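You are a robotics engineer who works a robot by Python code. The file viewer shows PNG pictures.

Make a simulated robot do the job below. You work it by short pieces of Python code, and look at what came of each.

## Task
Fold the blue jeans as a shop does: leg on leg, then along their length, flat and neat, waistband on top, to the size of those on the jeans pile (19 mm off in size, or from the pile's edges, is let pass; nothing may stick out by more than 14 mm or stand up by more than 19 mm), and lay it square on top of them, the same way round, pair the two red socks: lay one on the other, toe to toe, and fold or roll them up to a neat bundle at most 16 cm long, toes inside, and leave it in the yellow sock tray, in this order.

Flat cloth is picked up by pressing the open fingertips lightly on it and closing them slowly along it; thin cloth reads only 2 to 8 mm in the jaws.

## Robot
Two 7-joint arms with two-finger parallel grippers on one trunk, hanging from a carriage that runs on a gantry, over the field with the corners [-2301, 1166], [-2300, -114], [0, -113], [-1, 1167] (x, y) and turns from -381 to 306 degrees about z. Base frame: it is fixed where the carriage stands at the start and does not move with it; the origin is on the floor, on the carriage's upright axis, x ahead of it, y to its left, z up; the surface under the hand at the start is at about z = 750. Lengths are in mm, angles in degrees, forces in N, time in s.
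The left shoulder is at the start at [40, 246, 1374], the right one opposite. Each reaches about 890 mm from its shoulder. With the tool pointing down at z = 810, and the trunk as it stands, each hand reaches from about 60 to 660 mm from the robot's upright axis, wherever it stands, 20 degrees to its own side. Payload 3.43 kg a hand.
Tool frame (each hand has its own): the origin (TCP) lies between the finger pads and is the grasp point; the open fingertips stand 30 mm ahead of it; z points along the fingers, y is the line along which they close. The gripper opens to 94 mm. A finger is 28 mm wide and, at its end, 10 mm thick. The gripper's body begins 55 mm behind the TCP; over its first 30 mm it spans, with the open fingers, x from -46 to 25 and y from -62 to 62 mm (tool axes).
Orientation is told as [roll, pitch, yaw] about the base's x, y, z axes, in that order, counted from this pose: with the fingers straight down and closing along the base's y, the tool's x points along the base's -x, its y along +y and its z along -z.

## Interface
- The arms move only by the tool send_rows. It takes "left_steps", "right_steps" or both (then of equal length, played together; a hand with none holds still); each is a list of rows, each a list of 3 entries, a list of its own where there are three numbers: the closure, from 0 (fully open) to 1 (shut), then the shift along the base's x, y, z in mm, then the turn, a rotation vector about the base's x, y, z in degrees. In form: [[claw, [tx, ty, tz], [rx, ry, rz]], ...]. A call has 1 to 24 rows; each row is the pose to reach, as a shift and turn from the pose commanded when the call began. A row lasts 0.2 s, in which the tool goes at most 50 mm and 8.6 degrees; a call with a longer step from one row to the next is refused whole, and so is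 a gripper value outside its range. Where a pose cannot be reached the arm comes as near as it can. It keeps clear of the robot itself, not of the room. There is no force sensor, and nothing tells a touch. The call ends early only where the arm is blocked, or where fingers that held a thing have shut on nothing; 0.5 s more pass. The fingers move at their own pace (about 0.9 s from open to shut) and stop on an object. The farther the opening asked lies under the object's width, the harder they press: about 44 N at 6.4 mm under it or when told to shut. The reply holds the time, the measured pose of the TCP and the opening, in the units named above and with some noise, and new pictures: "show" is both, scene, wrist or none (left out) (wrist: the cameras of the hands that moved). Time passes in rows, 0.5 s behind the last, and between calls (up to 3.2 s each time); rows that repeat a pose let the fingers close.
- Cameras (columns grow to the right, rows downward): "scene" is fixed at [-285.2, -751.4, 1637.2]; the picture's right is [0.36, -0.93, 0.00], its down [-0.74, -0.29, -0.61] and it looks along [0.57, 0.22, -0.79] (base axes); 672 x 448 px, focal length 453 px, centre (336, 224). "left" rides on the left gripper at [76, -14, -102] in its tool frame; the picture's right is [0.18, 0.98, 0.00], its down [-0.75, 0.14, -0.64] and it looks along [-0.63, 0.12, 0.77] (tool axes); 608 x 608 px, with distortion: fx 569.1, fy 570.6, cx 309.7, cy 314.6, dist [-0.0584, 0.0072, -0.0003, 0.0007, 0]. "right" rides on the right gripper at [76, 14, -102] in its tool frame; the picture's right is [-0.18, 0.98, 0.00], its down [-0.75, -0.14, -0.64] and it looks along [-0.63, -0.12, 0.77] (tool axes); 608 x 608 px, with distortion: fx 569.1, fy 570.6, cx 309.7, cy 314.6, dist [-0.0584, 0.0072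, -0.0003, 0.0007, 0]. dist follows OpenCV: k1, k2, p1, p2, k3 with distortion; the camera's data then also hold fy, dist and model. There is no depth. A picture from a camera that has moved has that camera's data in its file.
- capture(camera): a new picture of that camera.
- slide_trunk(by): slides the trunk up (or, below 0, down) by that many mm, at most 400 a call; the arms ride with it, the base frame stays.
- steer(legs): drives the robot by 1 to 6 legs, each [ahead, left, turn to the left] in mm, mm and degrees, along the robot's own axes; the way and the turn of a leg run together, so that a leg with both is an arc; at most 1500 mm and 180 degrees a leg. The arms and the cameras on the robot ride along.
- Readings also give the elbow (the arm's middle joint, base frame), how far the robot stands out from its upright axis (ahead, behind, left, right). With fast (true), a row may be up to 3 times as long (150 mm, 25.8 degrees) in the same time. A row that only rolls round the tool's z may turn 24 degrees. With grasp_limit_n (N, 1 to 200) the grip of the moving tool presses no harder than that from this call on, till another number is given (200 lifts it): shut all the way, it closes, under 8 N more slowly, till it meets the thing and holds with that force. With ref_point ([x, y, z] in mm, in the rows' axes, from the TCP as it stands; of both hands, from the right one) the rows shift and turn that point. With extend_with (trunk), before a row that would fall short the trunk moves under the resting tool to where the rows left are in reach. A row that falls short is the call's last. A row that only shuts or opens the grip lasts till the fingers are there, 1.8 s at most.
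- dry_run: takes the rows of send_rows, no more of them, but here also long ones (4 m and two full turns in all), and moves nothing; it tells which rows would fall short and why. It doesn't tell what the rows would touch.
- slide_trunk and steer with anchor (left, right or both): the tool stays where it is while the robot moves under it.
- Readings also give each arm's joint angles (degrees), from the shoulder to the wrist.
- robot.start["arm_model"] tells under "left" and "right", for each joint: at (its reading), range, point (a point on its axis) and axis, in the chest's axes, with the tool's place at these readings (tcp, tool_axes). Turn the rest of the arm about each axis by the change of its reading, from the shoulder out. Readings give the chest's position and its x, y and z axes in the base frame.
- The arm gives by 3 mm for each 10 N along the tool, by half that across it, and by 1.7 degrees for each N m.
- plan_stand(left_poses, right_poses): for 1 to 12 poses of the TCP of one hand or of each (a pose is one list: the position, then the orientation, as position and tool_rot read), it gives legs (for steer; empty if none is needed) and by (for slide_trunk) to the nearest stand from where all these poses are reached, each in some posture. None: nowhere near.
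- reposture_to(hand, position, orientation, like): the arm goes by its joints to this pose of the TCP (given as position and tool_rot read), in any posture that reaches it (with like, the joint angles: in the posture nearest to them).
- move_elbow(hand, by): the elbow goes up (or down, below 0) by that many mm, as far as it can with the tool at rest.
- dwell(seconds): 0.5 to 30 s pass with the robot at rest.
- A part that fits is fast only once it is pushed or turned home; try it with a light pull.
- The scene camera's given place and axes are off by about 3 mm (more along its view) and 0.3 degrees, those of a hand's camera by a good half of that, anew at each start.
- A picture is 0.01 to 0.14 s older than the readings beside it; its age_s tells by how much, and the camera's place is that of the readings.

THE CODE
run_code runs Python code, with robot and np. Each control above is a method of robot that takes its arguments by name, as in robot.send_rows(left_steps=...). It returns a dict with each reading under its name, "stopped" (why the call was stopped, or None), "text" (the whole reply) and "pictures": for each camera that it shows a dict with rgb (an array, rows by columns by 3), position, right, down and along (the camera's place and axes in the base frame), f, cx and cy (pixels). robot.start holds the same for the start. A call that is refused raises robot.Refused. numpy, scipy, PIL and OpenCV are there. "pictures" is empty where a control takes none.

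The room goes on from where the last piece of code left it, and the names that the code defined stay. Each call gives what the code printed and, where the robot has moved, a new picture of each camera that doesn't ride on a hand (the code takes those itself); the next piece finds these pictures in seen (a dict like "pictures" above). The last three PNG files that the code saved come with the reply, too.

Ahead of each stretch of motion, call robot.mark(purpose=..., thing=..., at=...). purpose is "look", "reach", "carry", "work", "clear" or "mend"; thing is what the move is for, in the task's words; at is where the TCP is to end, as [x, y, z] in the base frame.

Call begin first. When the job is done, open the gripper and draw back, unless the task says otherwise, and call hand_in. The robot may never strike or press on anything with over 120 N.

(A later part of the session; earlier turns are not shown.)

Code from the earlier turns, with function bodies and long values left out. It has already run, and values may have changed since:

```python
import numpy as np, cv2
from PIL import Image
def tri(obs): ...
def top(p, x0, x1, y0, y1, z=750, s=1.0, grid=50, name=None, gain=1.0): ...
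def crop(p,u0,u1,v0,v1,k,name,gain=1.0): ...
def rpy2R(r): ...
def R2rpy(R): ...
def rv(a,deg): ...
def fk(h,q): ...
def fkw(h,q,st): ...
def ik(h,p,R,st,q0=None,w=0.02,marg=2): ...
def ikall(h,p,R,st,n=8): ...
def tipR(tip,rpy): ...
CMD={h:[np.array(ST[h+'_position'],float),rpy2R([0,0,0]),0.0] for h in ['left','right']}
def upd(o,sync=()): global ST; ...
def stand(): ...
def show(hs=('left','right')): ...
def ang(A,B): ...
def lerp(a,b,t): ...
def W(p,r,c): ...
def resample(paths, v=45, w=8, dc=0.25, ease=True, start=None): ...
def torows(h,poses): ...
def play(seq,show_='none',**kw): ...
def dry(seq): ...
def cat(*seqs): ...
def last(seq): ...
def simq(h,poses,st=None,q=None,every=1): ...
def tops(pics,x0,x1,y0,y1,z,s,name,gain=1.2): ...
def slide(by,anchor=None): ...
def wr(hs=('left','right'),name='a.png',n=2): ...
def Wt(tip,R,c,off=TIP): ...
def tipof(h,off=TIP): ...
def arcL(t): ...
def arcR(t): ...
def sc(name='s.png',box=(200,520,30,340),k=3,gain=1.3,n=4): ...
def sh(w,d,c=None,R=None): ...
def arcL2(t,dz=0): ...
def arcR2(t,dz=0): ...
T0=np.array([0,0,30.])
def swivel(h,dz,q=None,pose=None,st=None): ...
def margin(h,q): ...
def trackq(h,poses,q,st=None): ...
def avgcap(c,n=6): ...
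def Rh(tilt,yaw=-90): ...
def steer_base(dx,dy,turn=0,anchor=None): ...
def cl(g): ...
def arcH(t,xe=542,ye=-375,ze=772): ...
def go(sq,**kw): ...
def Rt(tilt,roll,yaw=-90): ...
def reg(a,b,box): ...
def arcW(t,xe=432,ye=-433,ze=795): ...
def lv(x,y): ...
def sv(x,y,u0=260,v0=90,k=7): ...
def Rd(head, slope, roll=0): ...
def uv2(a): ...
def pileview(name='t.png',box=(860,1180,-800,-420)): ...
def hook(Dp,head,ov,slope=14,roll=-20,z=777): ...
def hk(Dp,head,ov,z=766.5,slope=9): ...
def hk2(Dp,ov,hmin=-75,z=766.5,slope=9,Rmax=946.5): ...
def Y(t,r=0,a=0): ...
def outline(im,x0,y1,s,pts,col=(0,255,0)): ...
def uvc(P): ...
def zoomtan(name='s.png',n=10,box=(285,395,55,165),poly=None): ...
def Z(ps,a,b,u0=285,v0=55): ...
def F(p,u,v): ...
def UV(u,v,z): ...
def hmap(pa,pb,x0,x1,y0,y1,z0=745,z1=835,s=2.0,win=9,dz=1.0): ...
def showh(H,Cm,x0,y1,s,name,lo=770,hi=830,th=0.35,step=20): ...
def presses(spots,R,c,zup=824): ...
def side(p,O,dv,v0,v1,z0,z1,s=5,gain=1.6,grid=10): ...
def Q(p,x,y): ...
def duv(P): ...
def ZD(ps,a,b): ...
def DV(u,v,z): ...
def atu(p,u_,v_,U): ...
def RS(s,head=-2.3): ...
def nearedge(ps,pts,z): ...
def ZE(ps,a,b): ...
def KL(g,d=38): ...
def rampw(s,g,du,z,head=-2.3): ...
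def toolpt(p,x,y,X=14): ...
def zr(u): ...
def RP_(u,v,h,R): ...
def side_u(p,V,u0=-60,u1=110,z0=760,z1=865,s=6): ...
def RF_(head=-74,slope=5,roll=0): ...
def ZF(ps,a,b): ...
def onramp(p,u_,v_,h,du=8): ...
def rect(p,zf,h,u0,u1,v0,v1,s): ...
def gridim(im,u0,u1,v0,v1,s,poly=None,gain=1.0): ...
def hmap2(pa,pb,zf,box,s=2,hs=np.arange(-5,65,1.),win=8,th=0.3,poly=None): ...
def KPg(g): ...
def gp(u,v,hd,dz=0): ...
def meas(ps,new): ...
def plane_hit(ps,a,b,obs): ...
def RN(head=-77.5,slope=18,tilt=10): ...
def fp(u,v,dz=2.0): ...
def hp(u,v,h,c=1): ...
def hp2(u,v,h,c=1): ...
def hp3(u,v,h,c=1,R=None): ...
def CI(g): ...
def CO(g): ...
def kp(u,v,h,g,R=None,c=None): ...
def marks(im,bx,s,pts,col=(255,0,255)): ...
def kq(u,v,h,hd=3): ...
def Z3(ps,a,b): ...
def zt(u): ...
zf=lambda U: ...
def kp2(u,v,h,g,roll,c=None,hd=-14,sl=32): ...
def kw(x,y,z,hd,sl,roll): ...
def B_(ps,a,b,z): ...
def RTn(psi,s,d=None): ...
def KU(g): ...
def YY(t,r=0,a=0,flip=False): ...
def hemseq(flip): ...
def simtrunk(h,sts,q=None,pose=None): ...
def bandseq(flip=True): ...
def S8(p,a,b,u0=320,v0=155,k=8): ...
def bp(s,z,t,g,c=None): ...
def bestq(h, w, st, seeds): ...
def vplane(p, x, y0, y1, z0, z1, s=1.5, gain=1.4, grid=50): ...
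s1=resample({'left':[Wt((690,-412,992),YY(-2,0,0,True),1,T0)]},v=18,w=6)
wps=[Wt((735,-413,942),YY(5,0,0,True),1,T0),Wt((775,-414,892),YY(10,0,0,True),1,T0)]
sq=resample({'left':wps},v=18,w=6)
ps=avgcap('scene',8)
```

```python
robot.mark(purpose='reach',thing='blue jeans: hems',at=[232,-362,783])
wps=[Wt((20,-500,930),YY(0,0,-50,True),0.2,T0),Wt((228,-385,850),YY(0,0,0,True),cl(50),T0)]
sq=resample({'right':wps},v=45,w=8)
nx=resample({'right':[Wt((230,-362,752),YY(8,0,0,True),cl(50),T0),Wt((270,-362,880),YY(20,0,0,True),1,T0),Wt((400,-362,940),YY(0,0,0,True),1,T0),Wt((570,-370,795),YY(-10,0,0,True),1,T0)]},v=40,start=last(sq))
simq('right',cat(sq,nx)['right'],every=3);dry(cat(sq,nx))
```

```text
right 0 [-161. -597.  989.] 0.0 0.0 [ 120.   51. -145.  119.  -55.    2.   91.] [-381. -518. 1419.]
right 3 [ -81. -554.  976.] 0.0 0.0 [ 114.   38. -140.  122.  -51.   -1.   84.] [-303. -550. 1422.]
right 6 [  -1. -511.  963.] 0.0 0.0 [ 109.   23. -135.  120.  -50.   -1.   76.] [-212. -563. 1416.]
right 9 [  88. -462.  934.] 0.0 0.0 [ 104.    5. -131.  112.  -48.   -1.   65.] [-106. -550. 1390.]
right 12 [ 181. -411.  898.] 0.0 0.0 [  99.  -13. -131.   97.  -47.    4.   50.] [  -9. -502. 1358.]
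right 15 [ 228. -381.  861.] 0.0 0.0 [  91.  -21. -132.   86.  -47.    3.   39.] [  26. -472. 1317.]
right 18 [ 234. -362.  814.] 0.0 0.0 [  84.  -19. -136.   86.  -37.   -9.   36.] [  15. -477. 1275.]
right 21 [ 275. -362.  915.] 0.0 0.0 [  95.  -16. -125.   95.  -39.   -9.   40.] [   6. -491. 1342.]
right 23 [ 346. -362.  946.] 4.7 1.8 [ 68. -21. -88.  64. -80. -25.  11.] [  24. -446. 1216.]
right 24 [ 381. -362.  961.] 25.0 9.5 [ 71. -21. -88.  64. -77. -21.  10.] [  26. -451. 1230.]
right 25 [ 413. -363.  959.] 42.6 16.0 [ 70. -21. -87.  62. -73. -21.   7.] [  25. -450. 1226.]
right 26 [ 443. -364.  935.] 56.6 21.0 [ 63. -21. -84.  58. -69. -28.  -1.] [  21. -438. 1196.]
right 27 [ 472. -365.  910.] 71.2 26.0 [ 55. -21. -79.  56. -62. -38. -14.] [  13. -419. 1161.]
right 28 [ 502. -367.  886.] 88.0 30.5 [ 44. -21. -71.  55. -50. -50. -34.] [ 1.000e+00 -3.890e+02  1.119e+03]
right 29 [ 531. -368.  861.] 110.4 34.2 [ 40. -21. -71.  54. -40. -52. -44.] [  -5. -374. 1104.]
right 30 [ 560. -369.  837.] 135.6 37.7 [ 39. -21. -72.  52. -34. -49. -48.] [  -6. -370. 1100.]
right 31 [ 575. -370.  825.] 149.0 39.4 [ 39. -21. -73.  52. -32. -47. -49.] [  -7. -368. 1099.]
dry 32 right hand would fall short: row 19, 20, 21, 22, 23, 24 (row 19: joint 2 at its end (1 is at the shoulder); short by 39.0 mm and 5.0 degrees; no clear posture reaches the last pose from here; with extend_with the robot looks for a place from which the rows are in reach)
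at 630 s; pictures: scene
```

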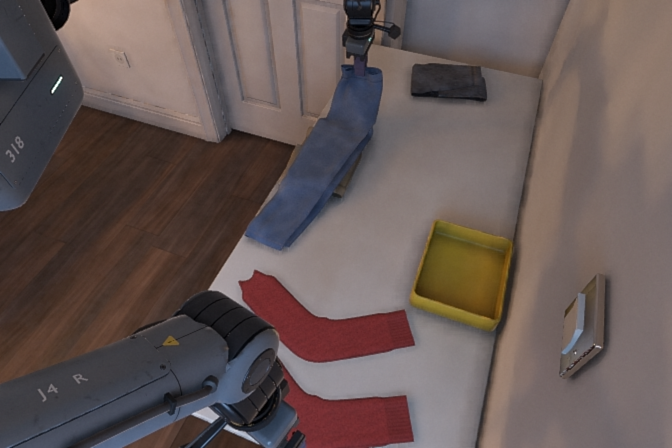

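```python
def okq(h,w,st,seed,mg=4):
    q,e,a,el=ik(h,w[0],w[1],st,np.array(seed,float),marg=mg);return e+3*a<1.5
sR=[95,0,-125,85,-45,0,30];sL=[95,20,-120,45,-50,30,-90]
for th in (-55,-45,-38,-30,-22):
  for z in (1150,1250,1330):
    st=(0,-110,z,th)
    L1=[t for t in (0,15,30,45,60) if okq('left',Wt((775,-405,892),YY(t,0,0,True),1,T0),st,sL)]
    L2=[t for t in (0,15,30,45,60) if okq('left',Wt((715,-405,960),YY(t,0,0,True),1,T0),st,sL)]
    R1=okq('right',Wt((230,-362,752),YY(10,0,0,True),1,T0),st,sR)
    R2=[t for t in (-15,0,15,30) if okq('right',Wt((400,-362,935),YY(t,0,0,True),1,T0),st,sR)]
    R3=[t for t in (-30,-15,0,15,30) if okq('right',Wt((560,-368,795),YY(t,0,0,True),1,T0),st,sR)]
    print(th,z,L1,L2,R1,R2,R3)
```

```text
-55 1150 [15, 30, 45, 60] [15, 30, 45, 60] True [15, 30] []
-55 1250 [15, 30, 45, 60] [0, 15, 30, 45, 60] True [15, 30] []
-55 1330 [15, 30, 45, 60] [0, 15, 30, 45, 60] True [15, 30] []
-45 1150 [30, 45, 60] [15, 30, 45, 60] True [0, 15, 30] [30]
-45 1250 [30, 45, 60] [15, 30, 45, 60] True [0, 15, 30] [30]
-45 1330 [45, 60] [15, 30, 45, 60] True [0, 15, 30] []
-38 1150 [45, 60] [30, 45, 60] True [-15, 0, 15, 30] [15, 30]
-38 1250 [45, 60] [30, 45, 60] True [-15, 0, 15, 30] [15, 30]
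-38 1330 [45, 60] [30, 45, 60] True [-15, 0, 15, 30] [30]
-30 1150 [60] [45, 60] True [-15, 0, 15, 30] [15, 30]
-30 1250 [60] [45, 60] True [-15, 0, 15, 30] [15, 30]
-30 1330 [] [45, 60] True [-15, 0, 15, 30] [15, 30]
-22 1150 [60] [45, 60] True [-15, 0, 15, 30] [0, 15, 30]
-22 1250 [] [45, 60] True [-15, 0, 15, 30] [0, 15, 30]
-22 1330 [] [60] True [-15, 0, 15, 30] [15, 30]
at 630 s; pictures: none, as the robot has not moved
```

```python
robot.mark(purpose='work',thing='blue jeans: line the hip up with the tan piece',at=[735,-395,965])
wps=[Wt((715,-412,990),YY(12,0,0,True),1,T0),Wt((640,-405,1100),YY(15,0,2,True),1,T0),Wt((640,-391,1100),YY(15,0,3,True),1,T0),Wt((700,-391,1015),YY(20,0,3,True),1,T0),Wt((742,-393,940),YY(30,0,3,True),1,T0)]
sq=resample({'left':wps},v=[25,25,12,20,20],w=6);simq('left',sq['left'],every=4);go(sq);show(['left'])
ps=avgcap('scene',8);crop(ps,220,420,50,270,5,'s.png',1.5)
top(ps,200,760,-540,-260,z=780,s=2.8,gain=1.5,name='t.png');
```

```text
left 0 [ 763. -414.  932.] 0.0 0.0 [  89.   49. -126.   47.  -58.   13. -105.] [ 553. -203. 1306.]
left 4 [ 711. -412. 1015.] 0.0 0.0 [ 103.   58. -123.   71.  -70.    2.  -97.] [ 571. -153. 1359.]
left 8 [ 656. -407. 1095.] 0.0 0.0 [ 115.   61. -122.   88.  -82.   -2.  -85.] [ 572. -128. 1394.]
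left 12 [ 645. -391. 1110.] 0.0 0.0 [ 126.   60. -135.   95.  -80.    0.  -78.] [ 567. -116. 1423.]
left 16 [ 688. -392. 1045.] 0.0 0.0 [ 118.   59. -138.   88.  -70.   -5.  -82.] [ 570. -132. 1399.]
left 20 [ 723. -394.  975.] 0.0 0.0 [ 107.   54. -141.   81.  -59.  -14.  -80.] [ 566. -165. 1368.]
left 21 [ 727. -394.  966.] 0.0 0.0 [ 105.   54. -141.   80.  -58.  -15.  -80.] [ 565. -170. 1363.]
dry 22 every row is in reach
t 634.7 stopped None stand [-1.0000e-01 -1.1010e+02  1.3308e+03 -6.9400e+01]
  left [727.7, -393.8, 965.6] [-29.9, 0.0, 93.2] gap 5.9 err [ 0.7 -0.  -0.4] q [94.6, 59.1, -121.7, 78.2, -64.7, -22.1, -86.9] el [573.0, -149.0, 1330.0]
at 635 s; pictures: scene, s.png, t.png
```

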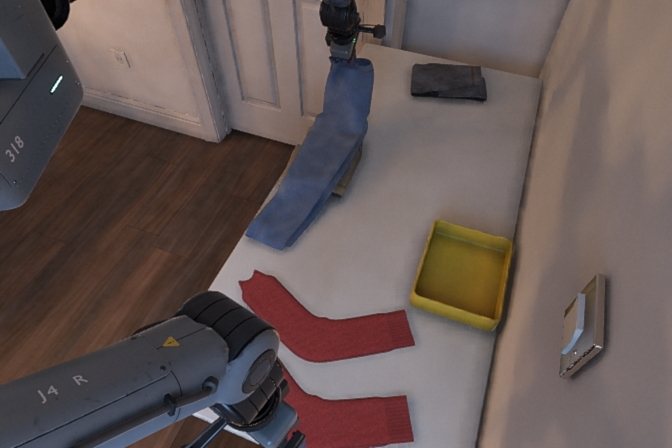

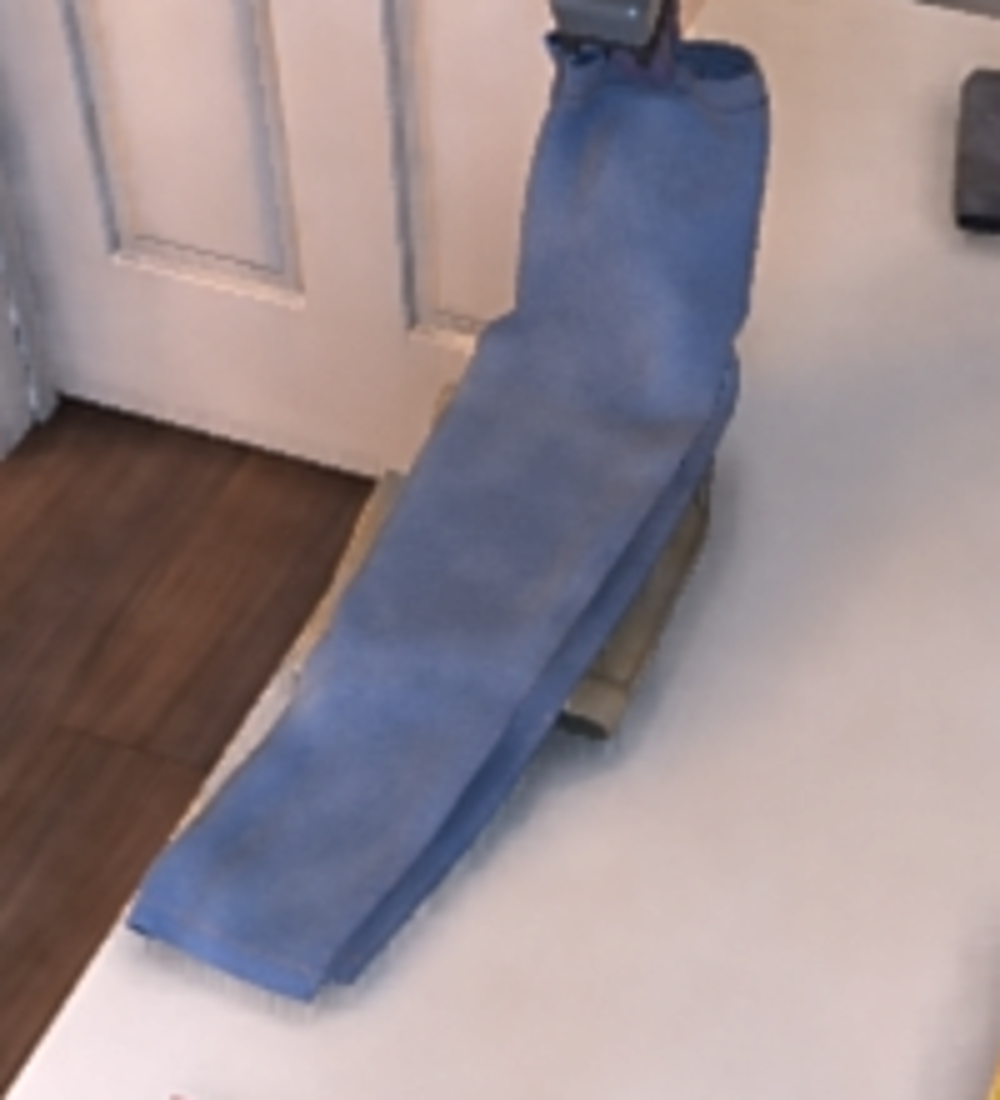

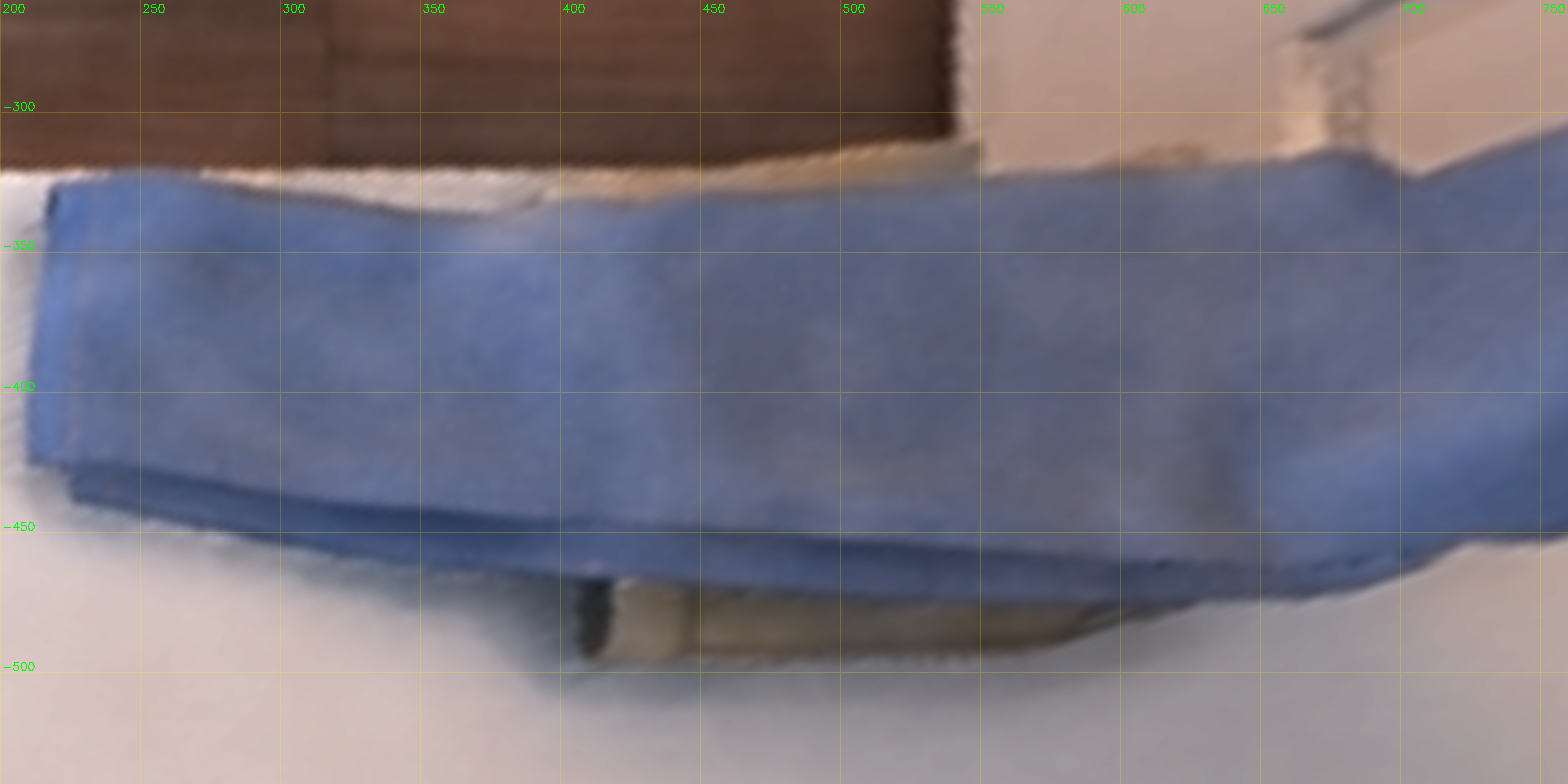

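```python
A=stand();C=(0,-110,1250,-40)
print(simtrunk('left',[A,(0,-110,A[2],-40),C]))
Cz=rv([0,0,1],-40-A[3]);o_=np.array([0,-110,0.])
r0=[Cz@(CMD['right'][0]-o_)+o_+[0,0,C[2]-A[2]],Cz@CMD['right'][1],0.];print(r0[0],R2rpy(r0[1]))
sq=resample({'right':[Wt((228,-385,850),YY(0,0,0,True),cl(50),T0)]},v=45,w=8,start={'right':r0})
nx=resample({'right':[Wt((230,-362,752),YY(8,0,0,True),cl(50),T0),Wt((270,-362,880),YY(10,0,0,True),1,T0),Wt((400,-362,940),YY(5,0,0,True),1,T0),Wt((570,-370,795),YY(22,0,0,True),1,T0),Wt((610,-370,795),YY(32,0,0,True),1,T0)]},v=40,start=last(sq))
simq('right',cat(sq,nx)['right'],C,every=3);
```

```text
(np.float64(0.0), 17, array([  93.,    6., -120.,   36.,  -67.,   -3., -103.]), array([ 456., -158., 1255.]))
[  91.47556294 -625.9177758   910.1       ] [ 0.          0.         15.02651886]
right 0 [  98. -614.  909.] 0.0 0.0 [ 120.   52. -145.  119.  -55.    2.   90.] [-133. -653. 1338.]
right 3 [ 139. -542.  900.] 0.0 0.0 [ 115.   40. -140.  123.  -52.   -1.   83.] [ -60. -645. 1343.]
right 6 [ 180. -469.  891.] 0.0 0.0 [ 111.   26. -135.  123.  -50.   -2.   75.] [  19. -617. 1341.]
right 9 [ 221. -397.  882.] 0.0 0.0 [ 108.   12. -131.  119.  -49.   -1.   64.] [  92. -570. 1335.]
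right 12 [ 227. -372.  824.] 0.0 0.0 [ 100.    8. -134.  116.  -44.  -12.   61.] [ 117. -558. 1288.]
right 15 [ 246. -362.  849.] 0.0 0.0 [ 103.    7. -132.  118.  -45.  -14.   63.] [ 116. -556. 1304.]
right 18 [ 312. -362.  931.] 0.0 0.0 [ 111.    5. -124.  112.  -50.    2.   63.] [ 116. -536. 1358.]
right 21 [ 412. -363.  956.] 0.0 0.0 [ 111.   -5. -123.   88.  -51.   17.   55.] [ 154. -485. 1354.]
right 24 [ 497. -367.  879.] 0.0 0.0 [  98.  -14. -130.   66.  -42.   12.   49.] [ 187. -450. 1277.]
right 27 [ 581. -370.  821.] 0.0 0.0 [  78.  -21. -124.   35.  -37.    4.   28.] [ 193. -404. 1170.]
right 28 [ 594. -370.  820.] 0.0 0.0 [  76.  -21. -120.   32.  -35.    1.   23.] [ 191. -400. 1158.]
at 635 s; pictures: none, as the robot has not moved
```

```python
robot.mark(purpose='reach',thing='blue jeans: hems',at=[232,-362,783])
steer_base(0,0,29,anchor='left');slide(-80,'left');CMD['left'][2]=1.0;show()
sq=resample({'right':[Wt((228,-385,835),YY(0,0,0,True),cl(56),T0)]},v=40,w=8);go(sq);show(['right'])
pr=avgcap('right',4);Image.fromarray(pr['rgb'][::-1,::-1]).resize((1216,1216),Image.BICUBIC).save('a.png')
top(pr,170,330,-450,-280,z=756,s=6,gain=1.1,name='t.png');
```

```text
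steer None None
None None
t 641.9 stopped None stand [-2.0000e-01 -1.1000e+02  1.2523e+03 -4.0000e+01]
  left [728.2, -388.4, 966.1] [-30.1, -0.2, 93.5] gap 5.9 err [0. 0. 0.] q [92.4, 7.4, -116.1, 35.8, -68.4, -7.0, -105.0] el [459.0, -153.0, 1253.0]
  right [90.9, -626.0, 910.1] [0.0, 0.0, 15.1] gap 93.9 err [0. 0. 0.] q [120.2, 53.5, -145.7, 117.9, -55.2, 2.1, 91.3] el [-143.0, -653.1, 1338.0]
dry 11 every row is in reach
t 644.6 stopped None stand [-2.0000e-01 -1.1010e+02  1.2506e+03 -4.0000e+01]
  right [228.8, -385.2, 865.3] [0.2, 0.0, 90.0] gap 57.7 err [ 0.8 -0.2  0.3] q [95.7, 15.8, -119.7, 115.2, -62.1, -6.4, 56.3] el [85.0, -589.0, 1268.0]
at 645 s; pictures: scene, a.png, t.png
```

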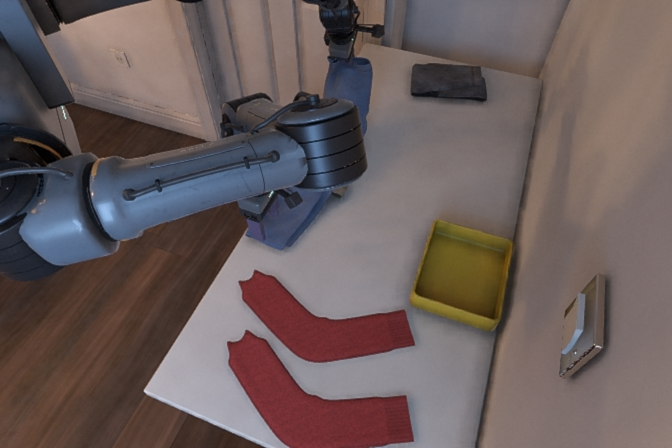

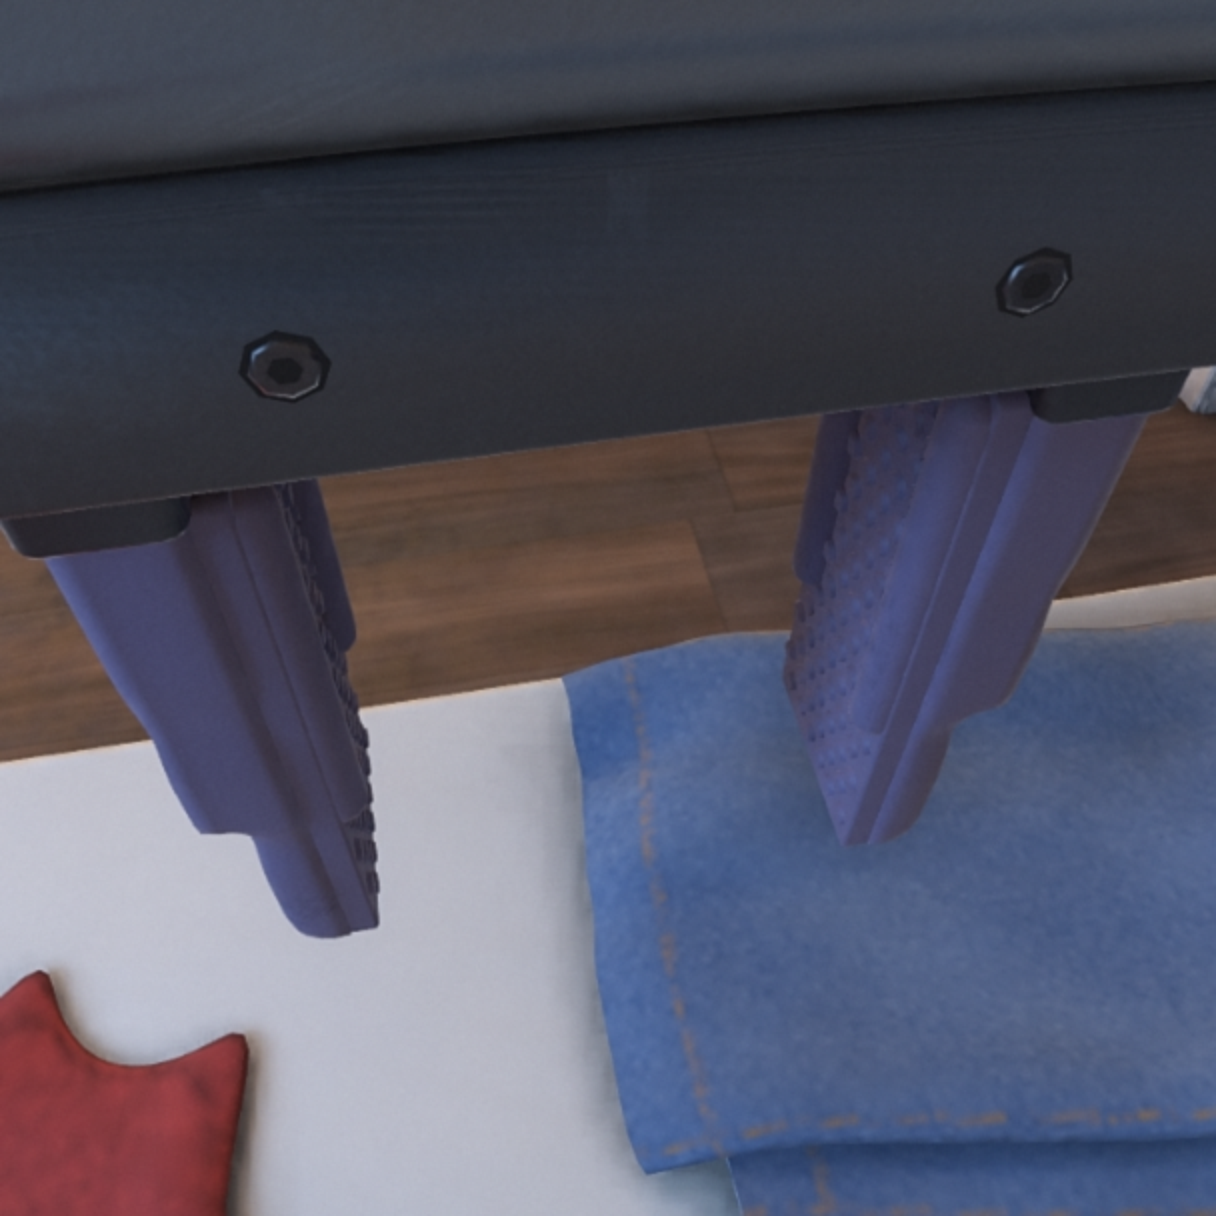

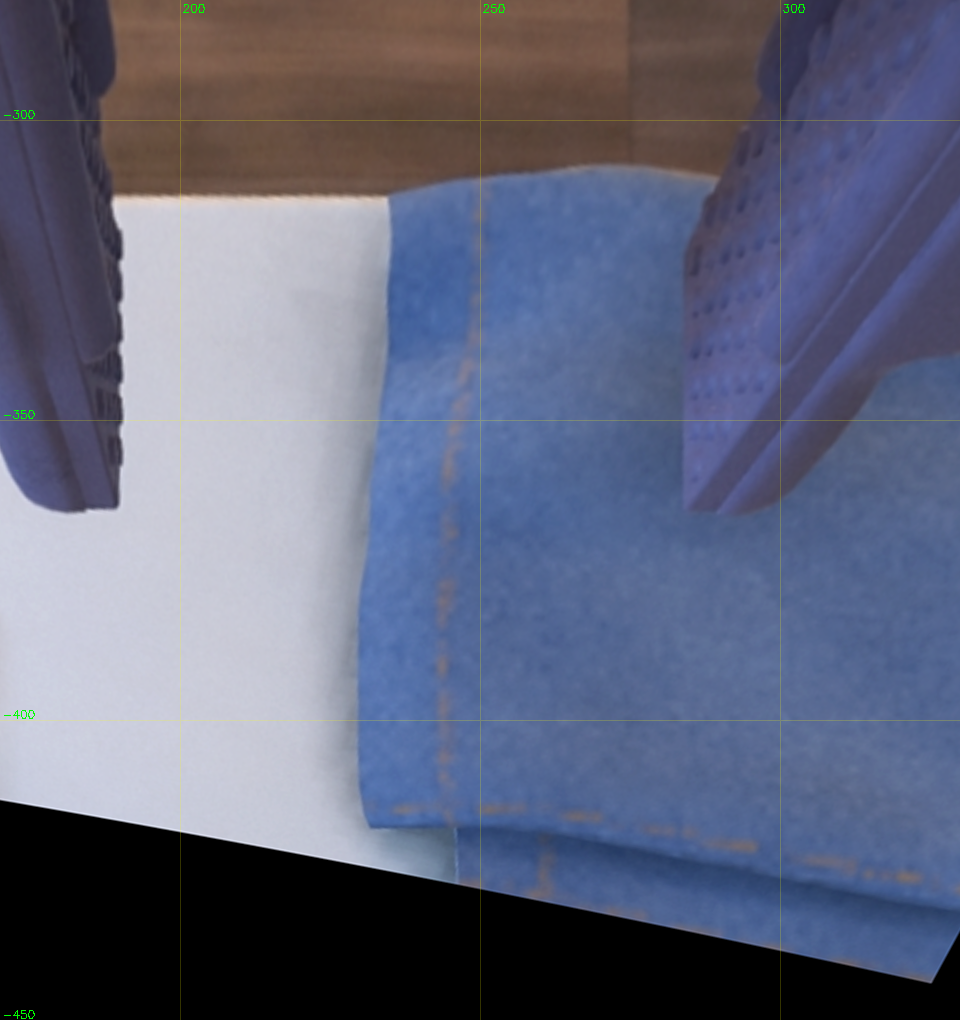

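```python
def hp(xo,g,zo,t,y=-366,c=None):
    # outer (-x) pad tip at xo,zo
    a=np.radians(t);return Wt((xo+g/2*np.cos(a),y,zo+g/2*np.sin(a)),YY(t,0,0,True),cl(g) if c is None else c,T0)
s1=resample({'right':[hp(224,42,775,6),hp(224,42,758,6),hp(224,42,751,6)]},v=[25,12,5])
s2=resample({'right':[hp(231,35,751.1,7),hp(238,28,751.2,9),hp(244,22,751.4,11)]},dc=0.06,ease=False,start=last(s1))
go(s1);print(tipof('right',T0));pa=avgcap('right',2)
go(s2);show(['right']);print(tipof('right',T0));pb=avgcap('right',2)
Image.fromarray(np.hstack([p['rgb'][::-1,::-1][150:,50:560] for p in (pa,pb)])).resize((1530,687),Image.BICUBIC).save('a.png')
```

```text
dry 7 every row is in reach
[ 245.88782642 -365.84237272  754.06990711]
dry 4 every row is in reach
t 647.7 stopped None stand [-4.000e-01 -1.102e+02  1.250e+03 -4.000e+01]
  right [248.5, -366.2, 783.6] [-10.9, -0.1, 90.0] gap 21.4 err [-0.6 -0.2  0.7] q [85.4, 13.9, -125.7, 109.7, -48.8, -24.4, 49.8] el [91.0, -581.0, 1205.0]
[ 254.17286329 -366.14858479  754.14128349]
at 648 s; pictures: scene, a.png
```

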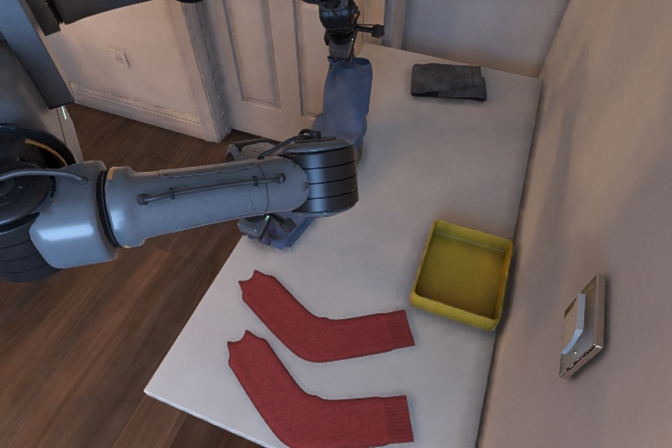

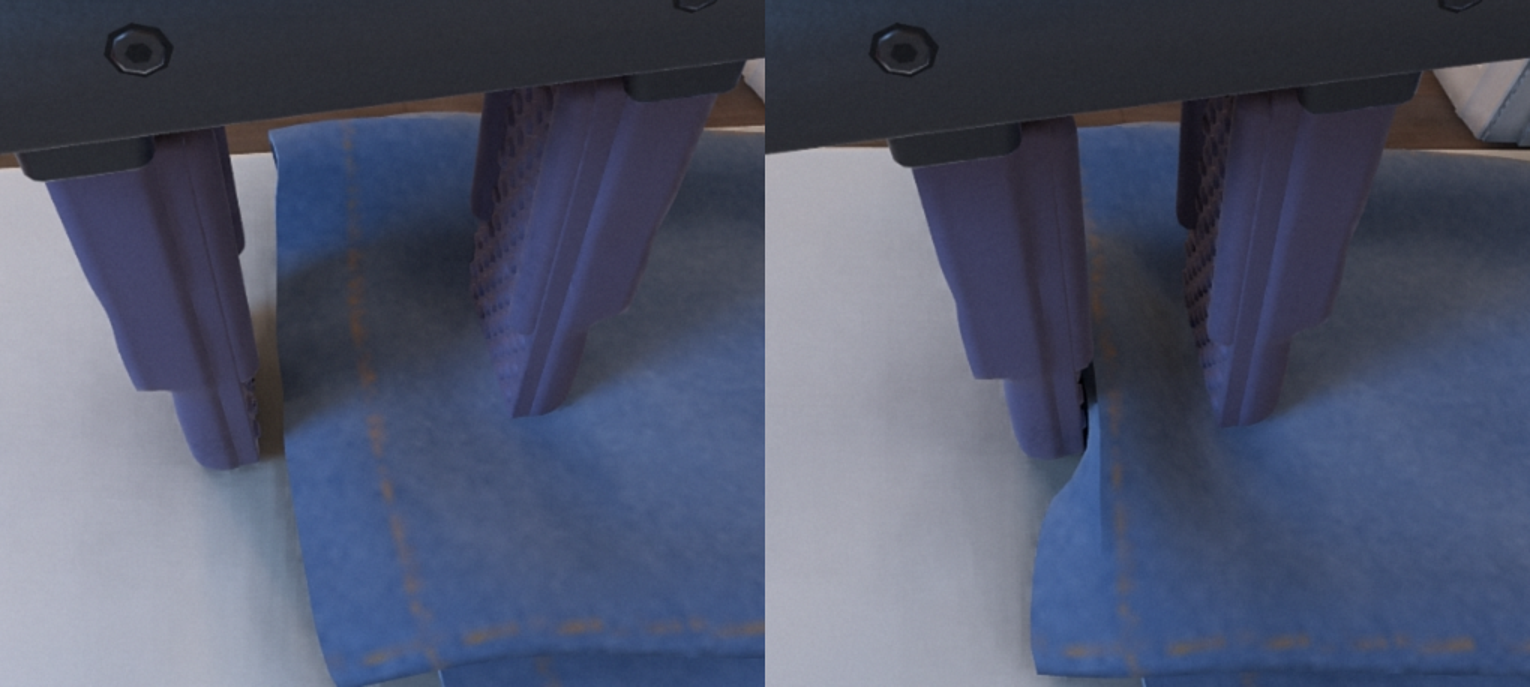

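```python
s3=resample({'right':[hp(243,22,752.3,16)]},w=5,ease=False)
s3=cat(s3,{'right':[hp(243,15,752.6,20),hp(243,8,753,24,c=1.0),hp(243,6,753,24,c=1.0)]})
go(s3,grasp_limit_n=14);show(['right']);pa=avgcap('right',2)
robot.mark(purpose='work',thing='blue jeans: upper leg onto the lower',at=[242,-379,790])
go(resample({'right':[Wt((250,-366,800),YY(20,0,0,True),1,T0)]},v=15));show(['right']);pb=avgcap('right',2)
Image.fromarray(np.hstack([p['rgb'][::-1,::-1][150:,50:560] for p in (pa,pb)])).resize((1530,687),Image.BICUBIC).save('a.png')
```

```text
dry 4 every row is in reach
t 649.3 stopped None stand [ 1.000e-01 -1.101e+02  1.251e+03 -4.000e+01]
  right [234.5, -366.4, 783.0] [-24.3, 0.1, 89.9] gap 4.7 err [ 1.  -0.4  1.4] q [79.7, 24.2, -126.6, 117.6, -34.6, -42.9, 36.0] el [36.0, -613.0, 1176.0]
dry 5 every row is in reach
t 650.8 stopped None stand [-1.000e-01 -1.101e+02  1.251e+03 -4.000e+01]
  right [240.4, -365.9, 828.4] [-19.9, 0.1, 89.9] gap 5.0 err [0.7 0.1 0.2] q [85.0, 22.5, -120.3, 120.7, -49.8, -35.6, 48.3] el [51.0, -611.0, 1207.0]
at 651 s; pictures: scene, a.png
```

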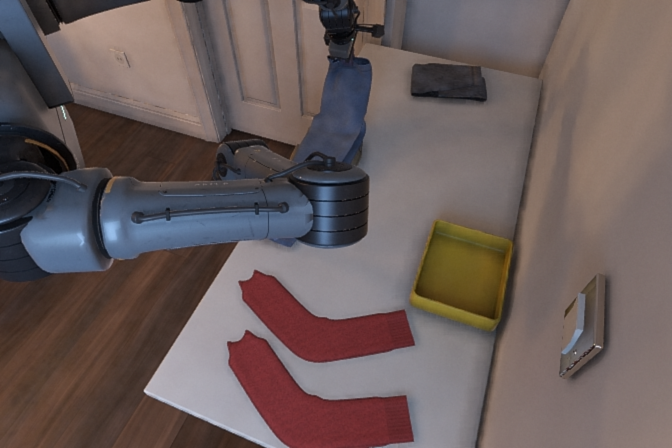

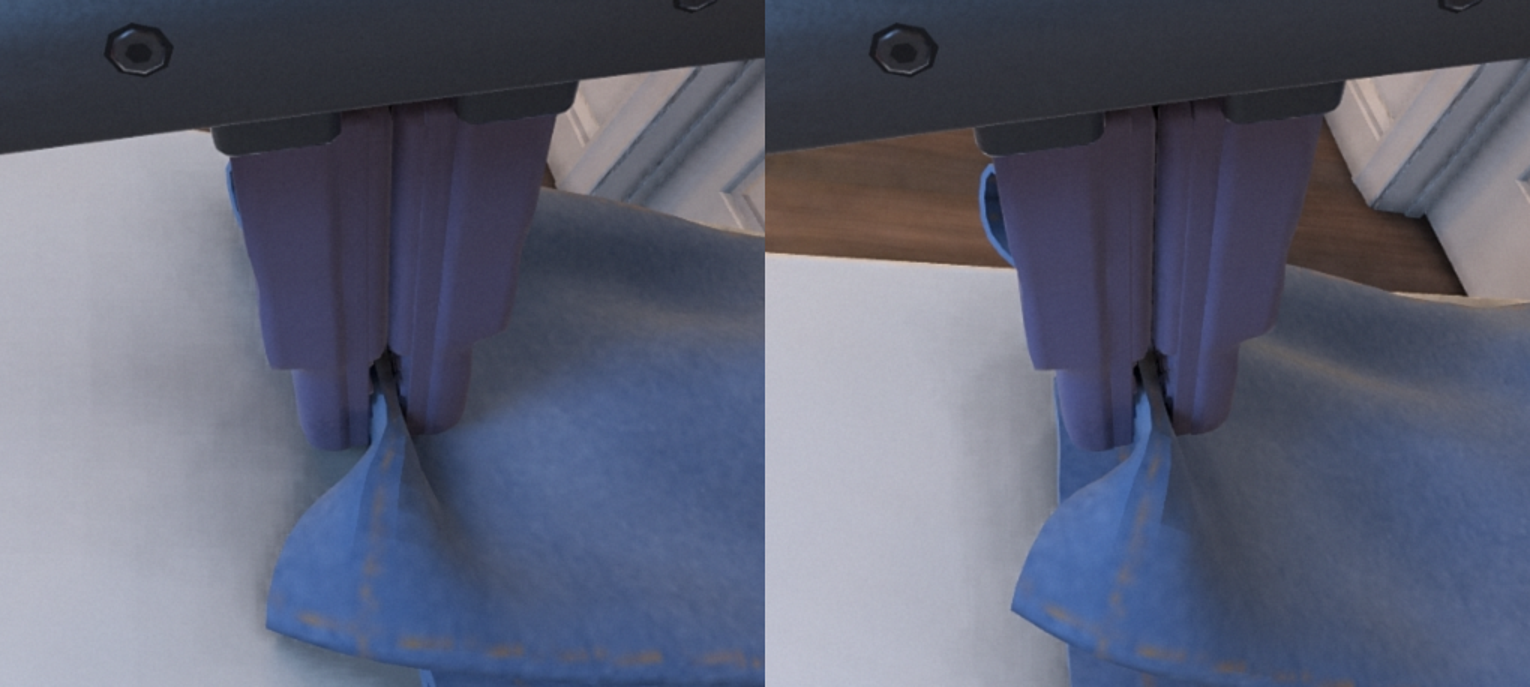

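```python
up=[Wt((275,-367,845),YY(18,0,0,True),1,T0),Wt((315,-370,890),YY(15,0,0,True),1,T0),Wt((395,-380,985),YY(10,0,0,True),1,T0)]
dn=[Wt((392,-385,980),YY(10,0,0,True),1,T0),Wt((315,-384,888),YY(15,0,0,True),1,T0),Wt((276,-382,840),YY(16,0,0,True),1,T0),Wt((258,-380,795),YY(14,0,0,True),1,T0)]
go(resample({'right':up},v=24));pa=avgcap('right',2);la=avgcap('left',2)
go(resample({'right':dn},v=20));show(['right']);pb=avgcap('right',3)
Image.fromarray(np.hstack([p['rgb'][::-1,::-1] for p in (pa,pb)])).save('a.png')
ps=sc('s.png',box=(220,420,50,270),k=5,gain=1.5,n=4)
```

```text
dry 12 every row is in reach
dry 13 every row is in reach
t 656.9 stopped None stand [-2.000e-01 -1.101e+02  1.250e+03 -4.000e+01]
  right [251.1, -380.1, 823.9] [-13.9, -0.1, 90.0] gap 5.0 err [ 0.4 -0.1 -0.2] q [86.2, 20.7, -119.1, 115.3, -53.7, -26.5, 48.3] el [61.0, -605.0, 1213.0]
at 657 s; pictures: scene, a.png, s.png
```

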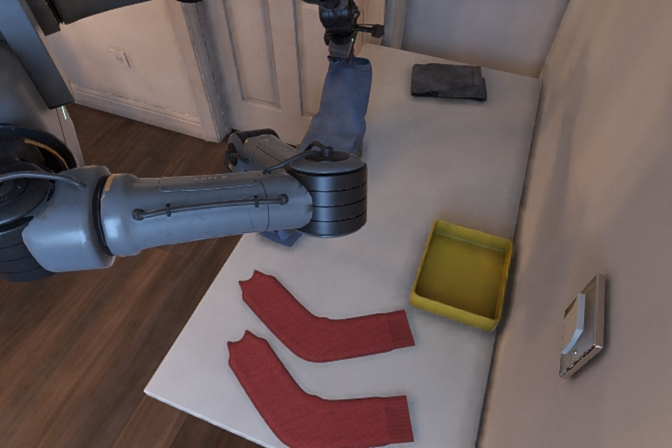

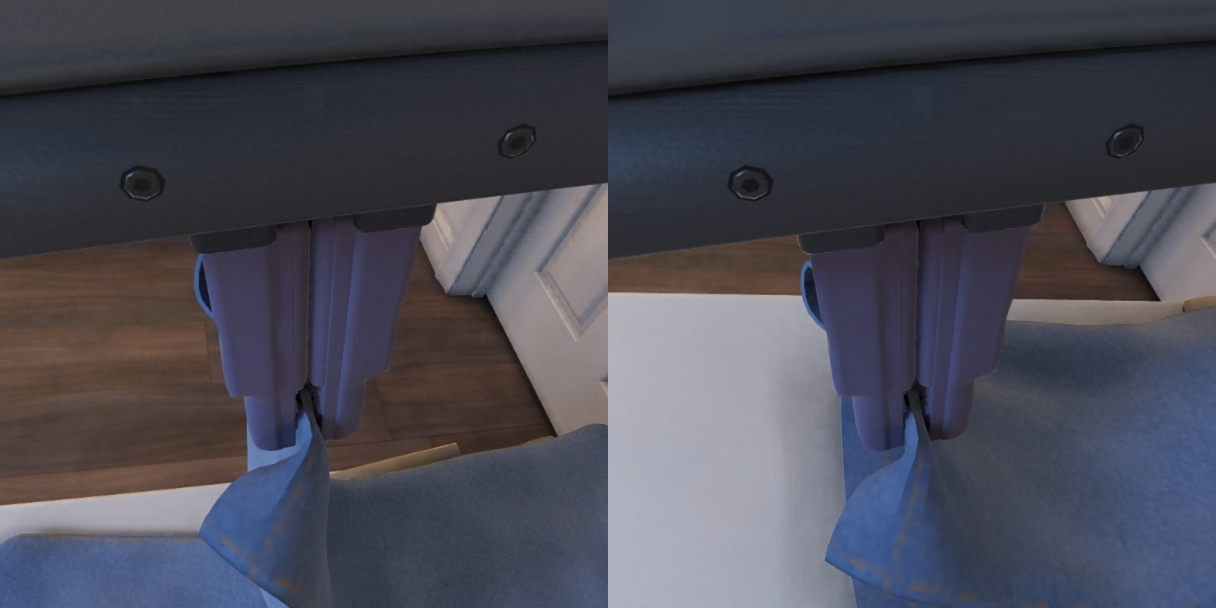

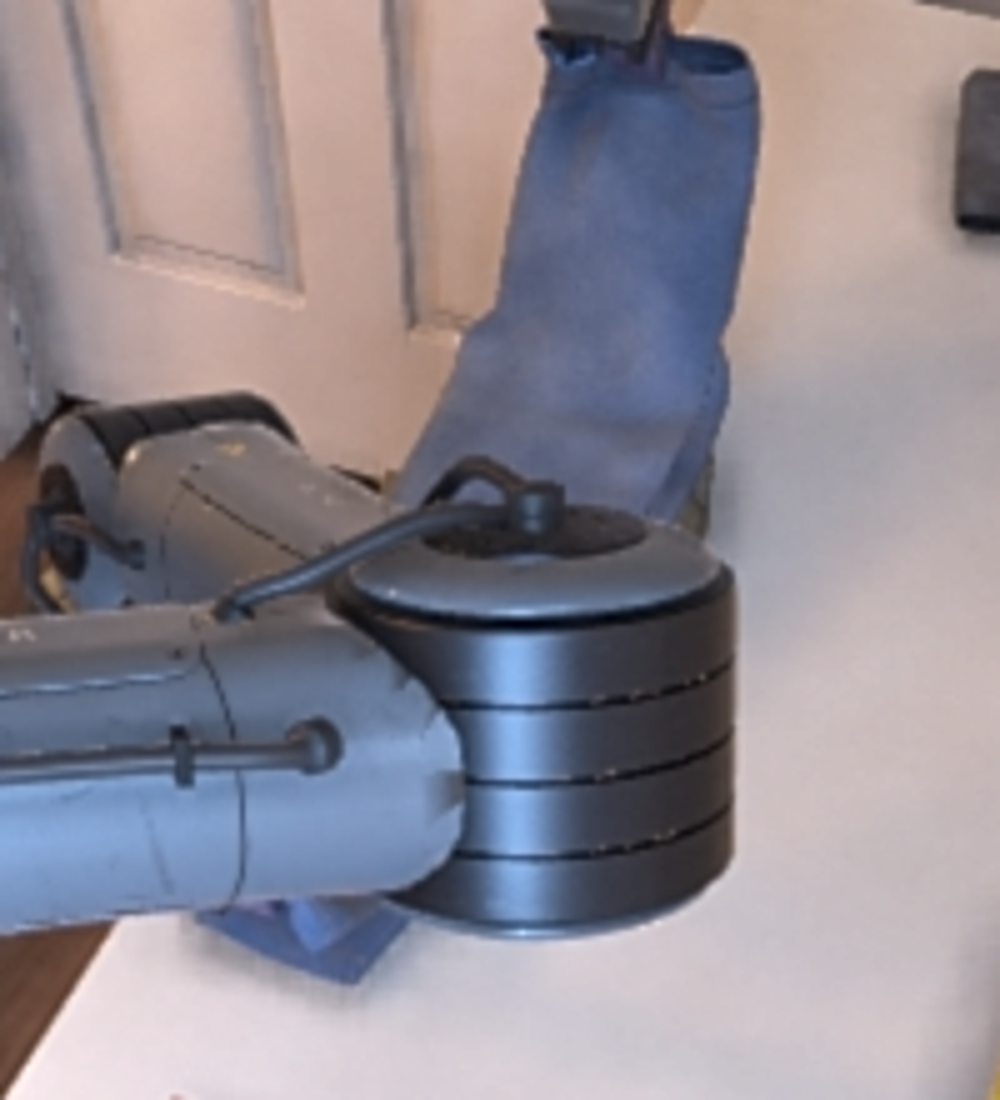

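```python
ims=[top(pa,220,620,-400,-280,z=756,s=3.5,gain=1.3),top(pa,220,620,-400,-280,z=778,s=3.5,gain=1.3),top(pb,220,620,-400,-280,z=778,s=3.5,gain=1.3),top(pr,220,620,-400,-280,z=778,s=3.5,gain=1.3)]
Image.fromarray(np.vstack(ims)).save('t.png')
top(ps,480,760,-540,-260,z=780,s=3.5,gain=1.5,name='s.png');
```

```text
at 657 s; pictures: t.png, s.png
```

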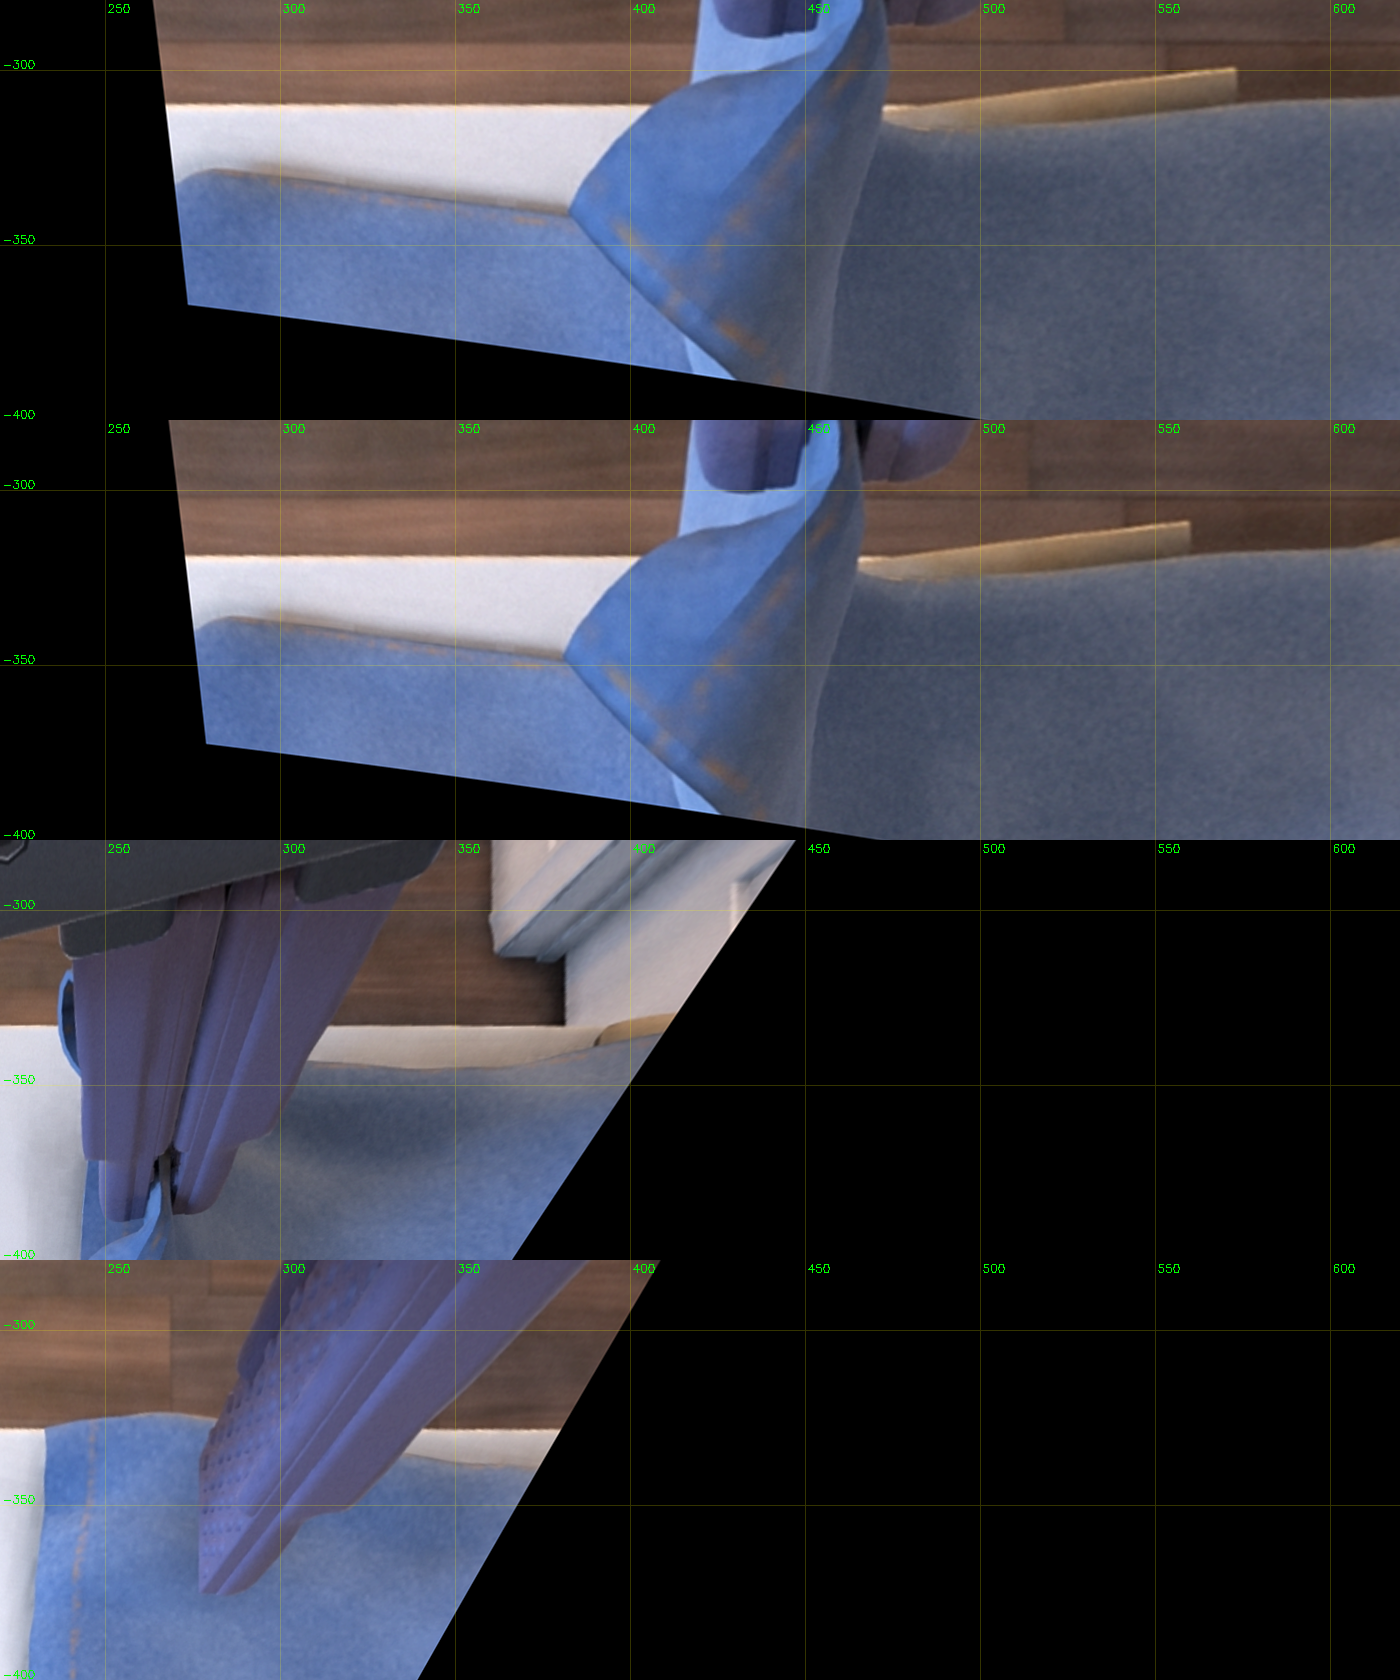

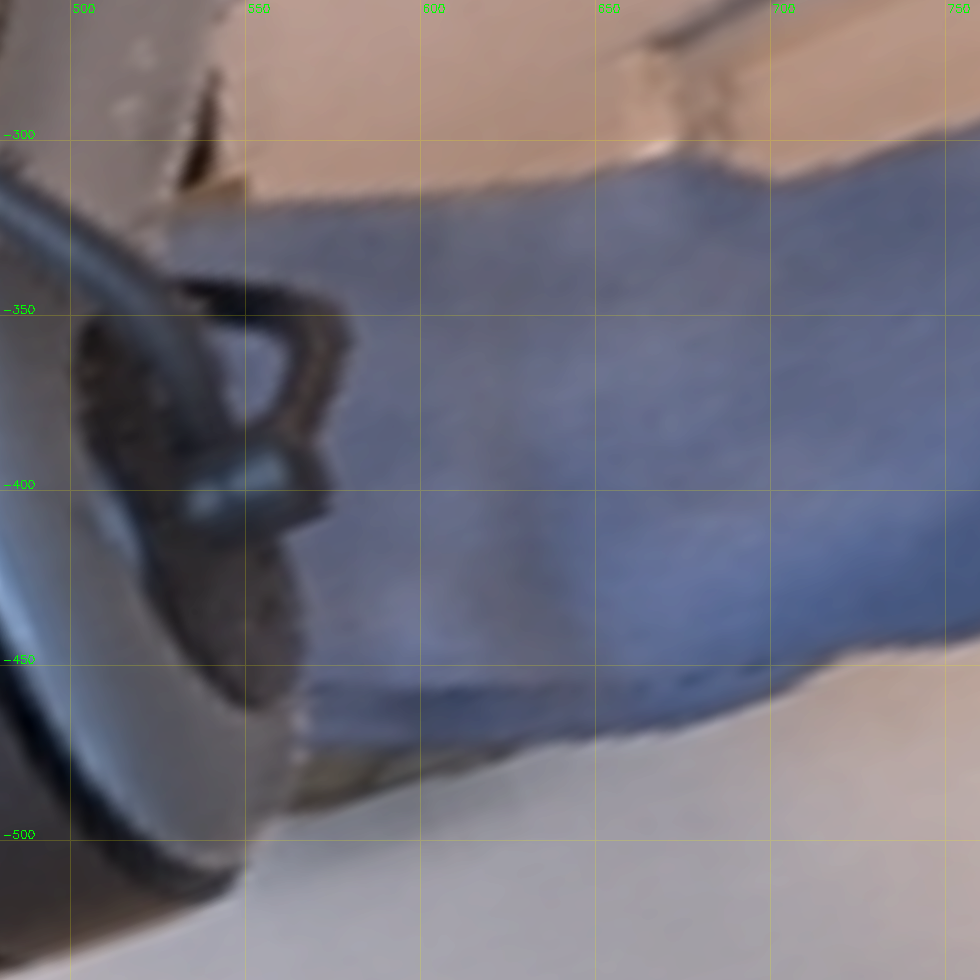

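```python
s1=resample({'right':[Wt((255,-380,772),YY(12,0,0,True),1,T0),Wt((255,-380,761),YY(10,0,0,True),1,T0)]},v=[12,8])
go(s1);robot.mark(purpose='reach',thing='blue jeans: both hems',at=[250,-380,783])
s2=resample({'right':[hp(246,16,760,9,-380),hp(232,40,761,7,-380),hp(223,58,761,5,-380)]},dc=0.12,ease=False)
go(s2,grasp_limit_n=200);show(['right']);pb=avgcap('right',3)
Image.fromarray(pb['rgb'][::-1,::-1]).resize((1000,1000),Image.BICUBIC).save('a.png');top(pb,190,320,-430,-300,z=756,s=6,gain=1.2,name='t.png');
```

```text
dry 5 every row is in reach
dry 6 every row is in reach
t 660.0 stopped None stand [-1.00e-01 -1.10e+02  1.25e+03 -4.00e+01]
  right [250.4, -380.1, 793.3] [-5.3, 0.2, 89.9] gap 57.7 err [ 1.1 -0.1 -0.1] q [83.3, 15.7, -119.1, 106.4, -58.2, -18.7, 47.8] el [83.0, -586.0, 1196.0]
at 660 s; pictures: scene, a.png, t.png
```

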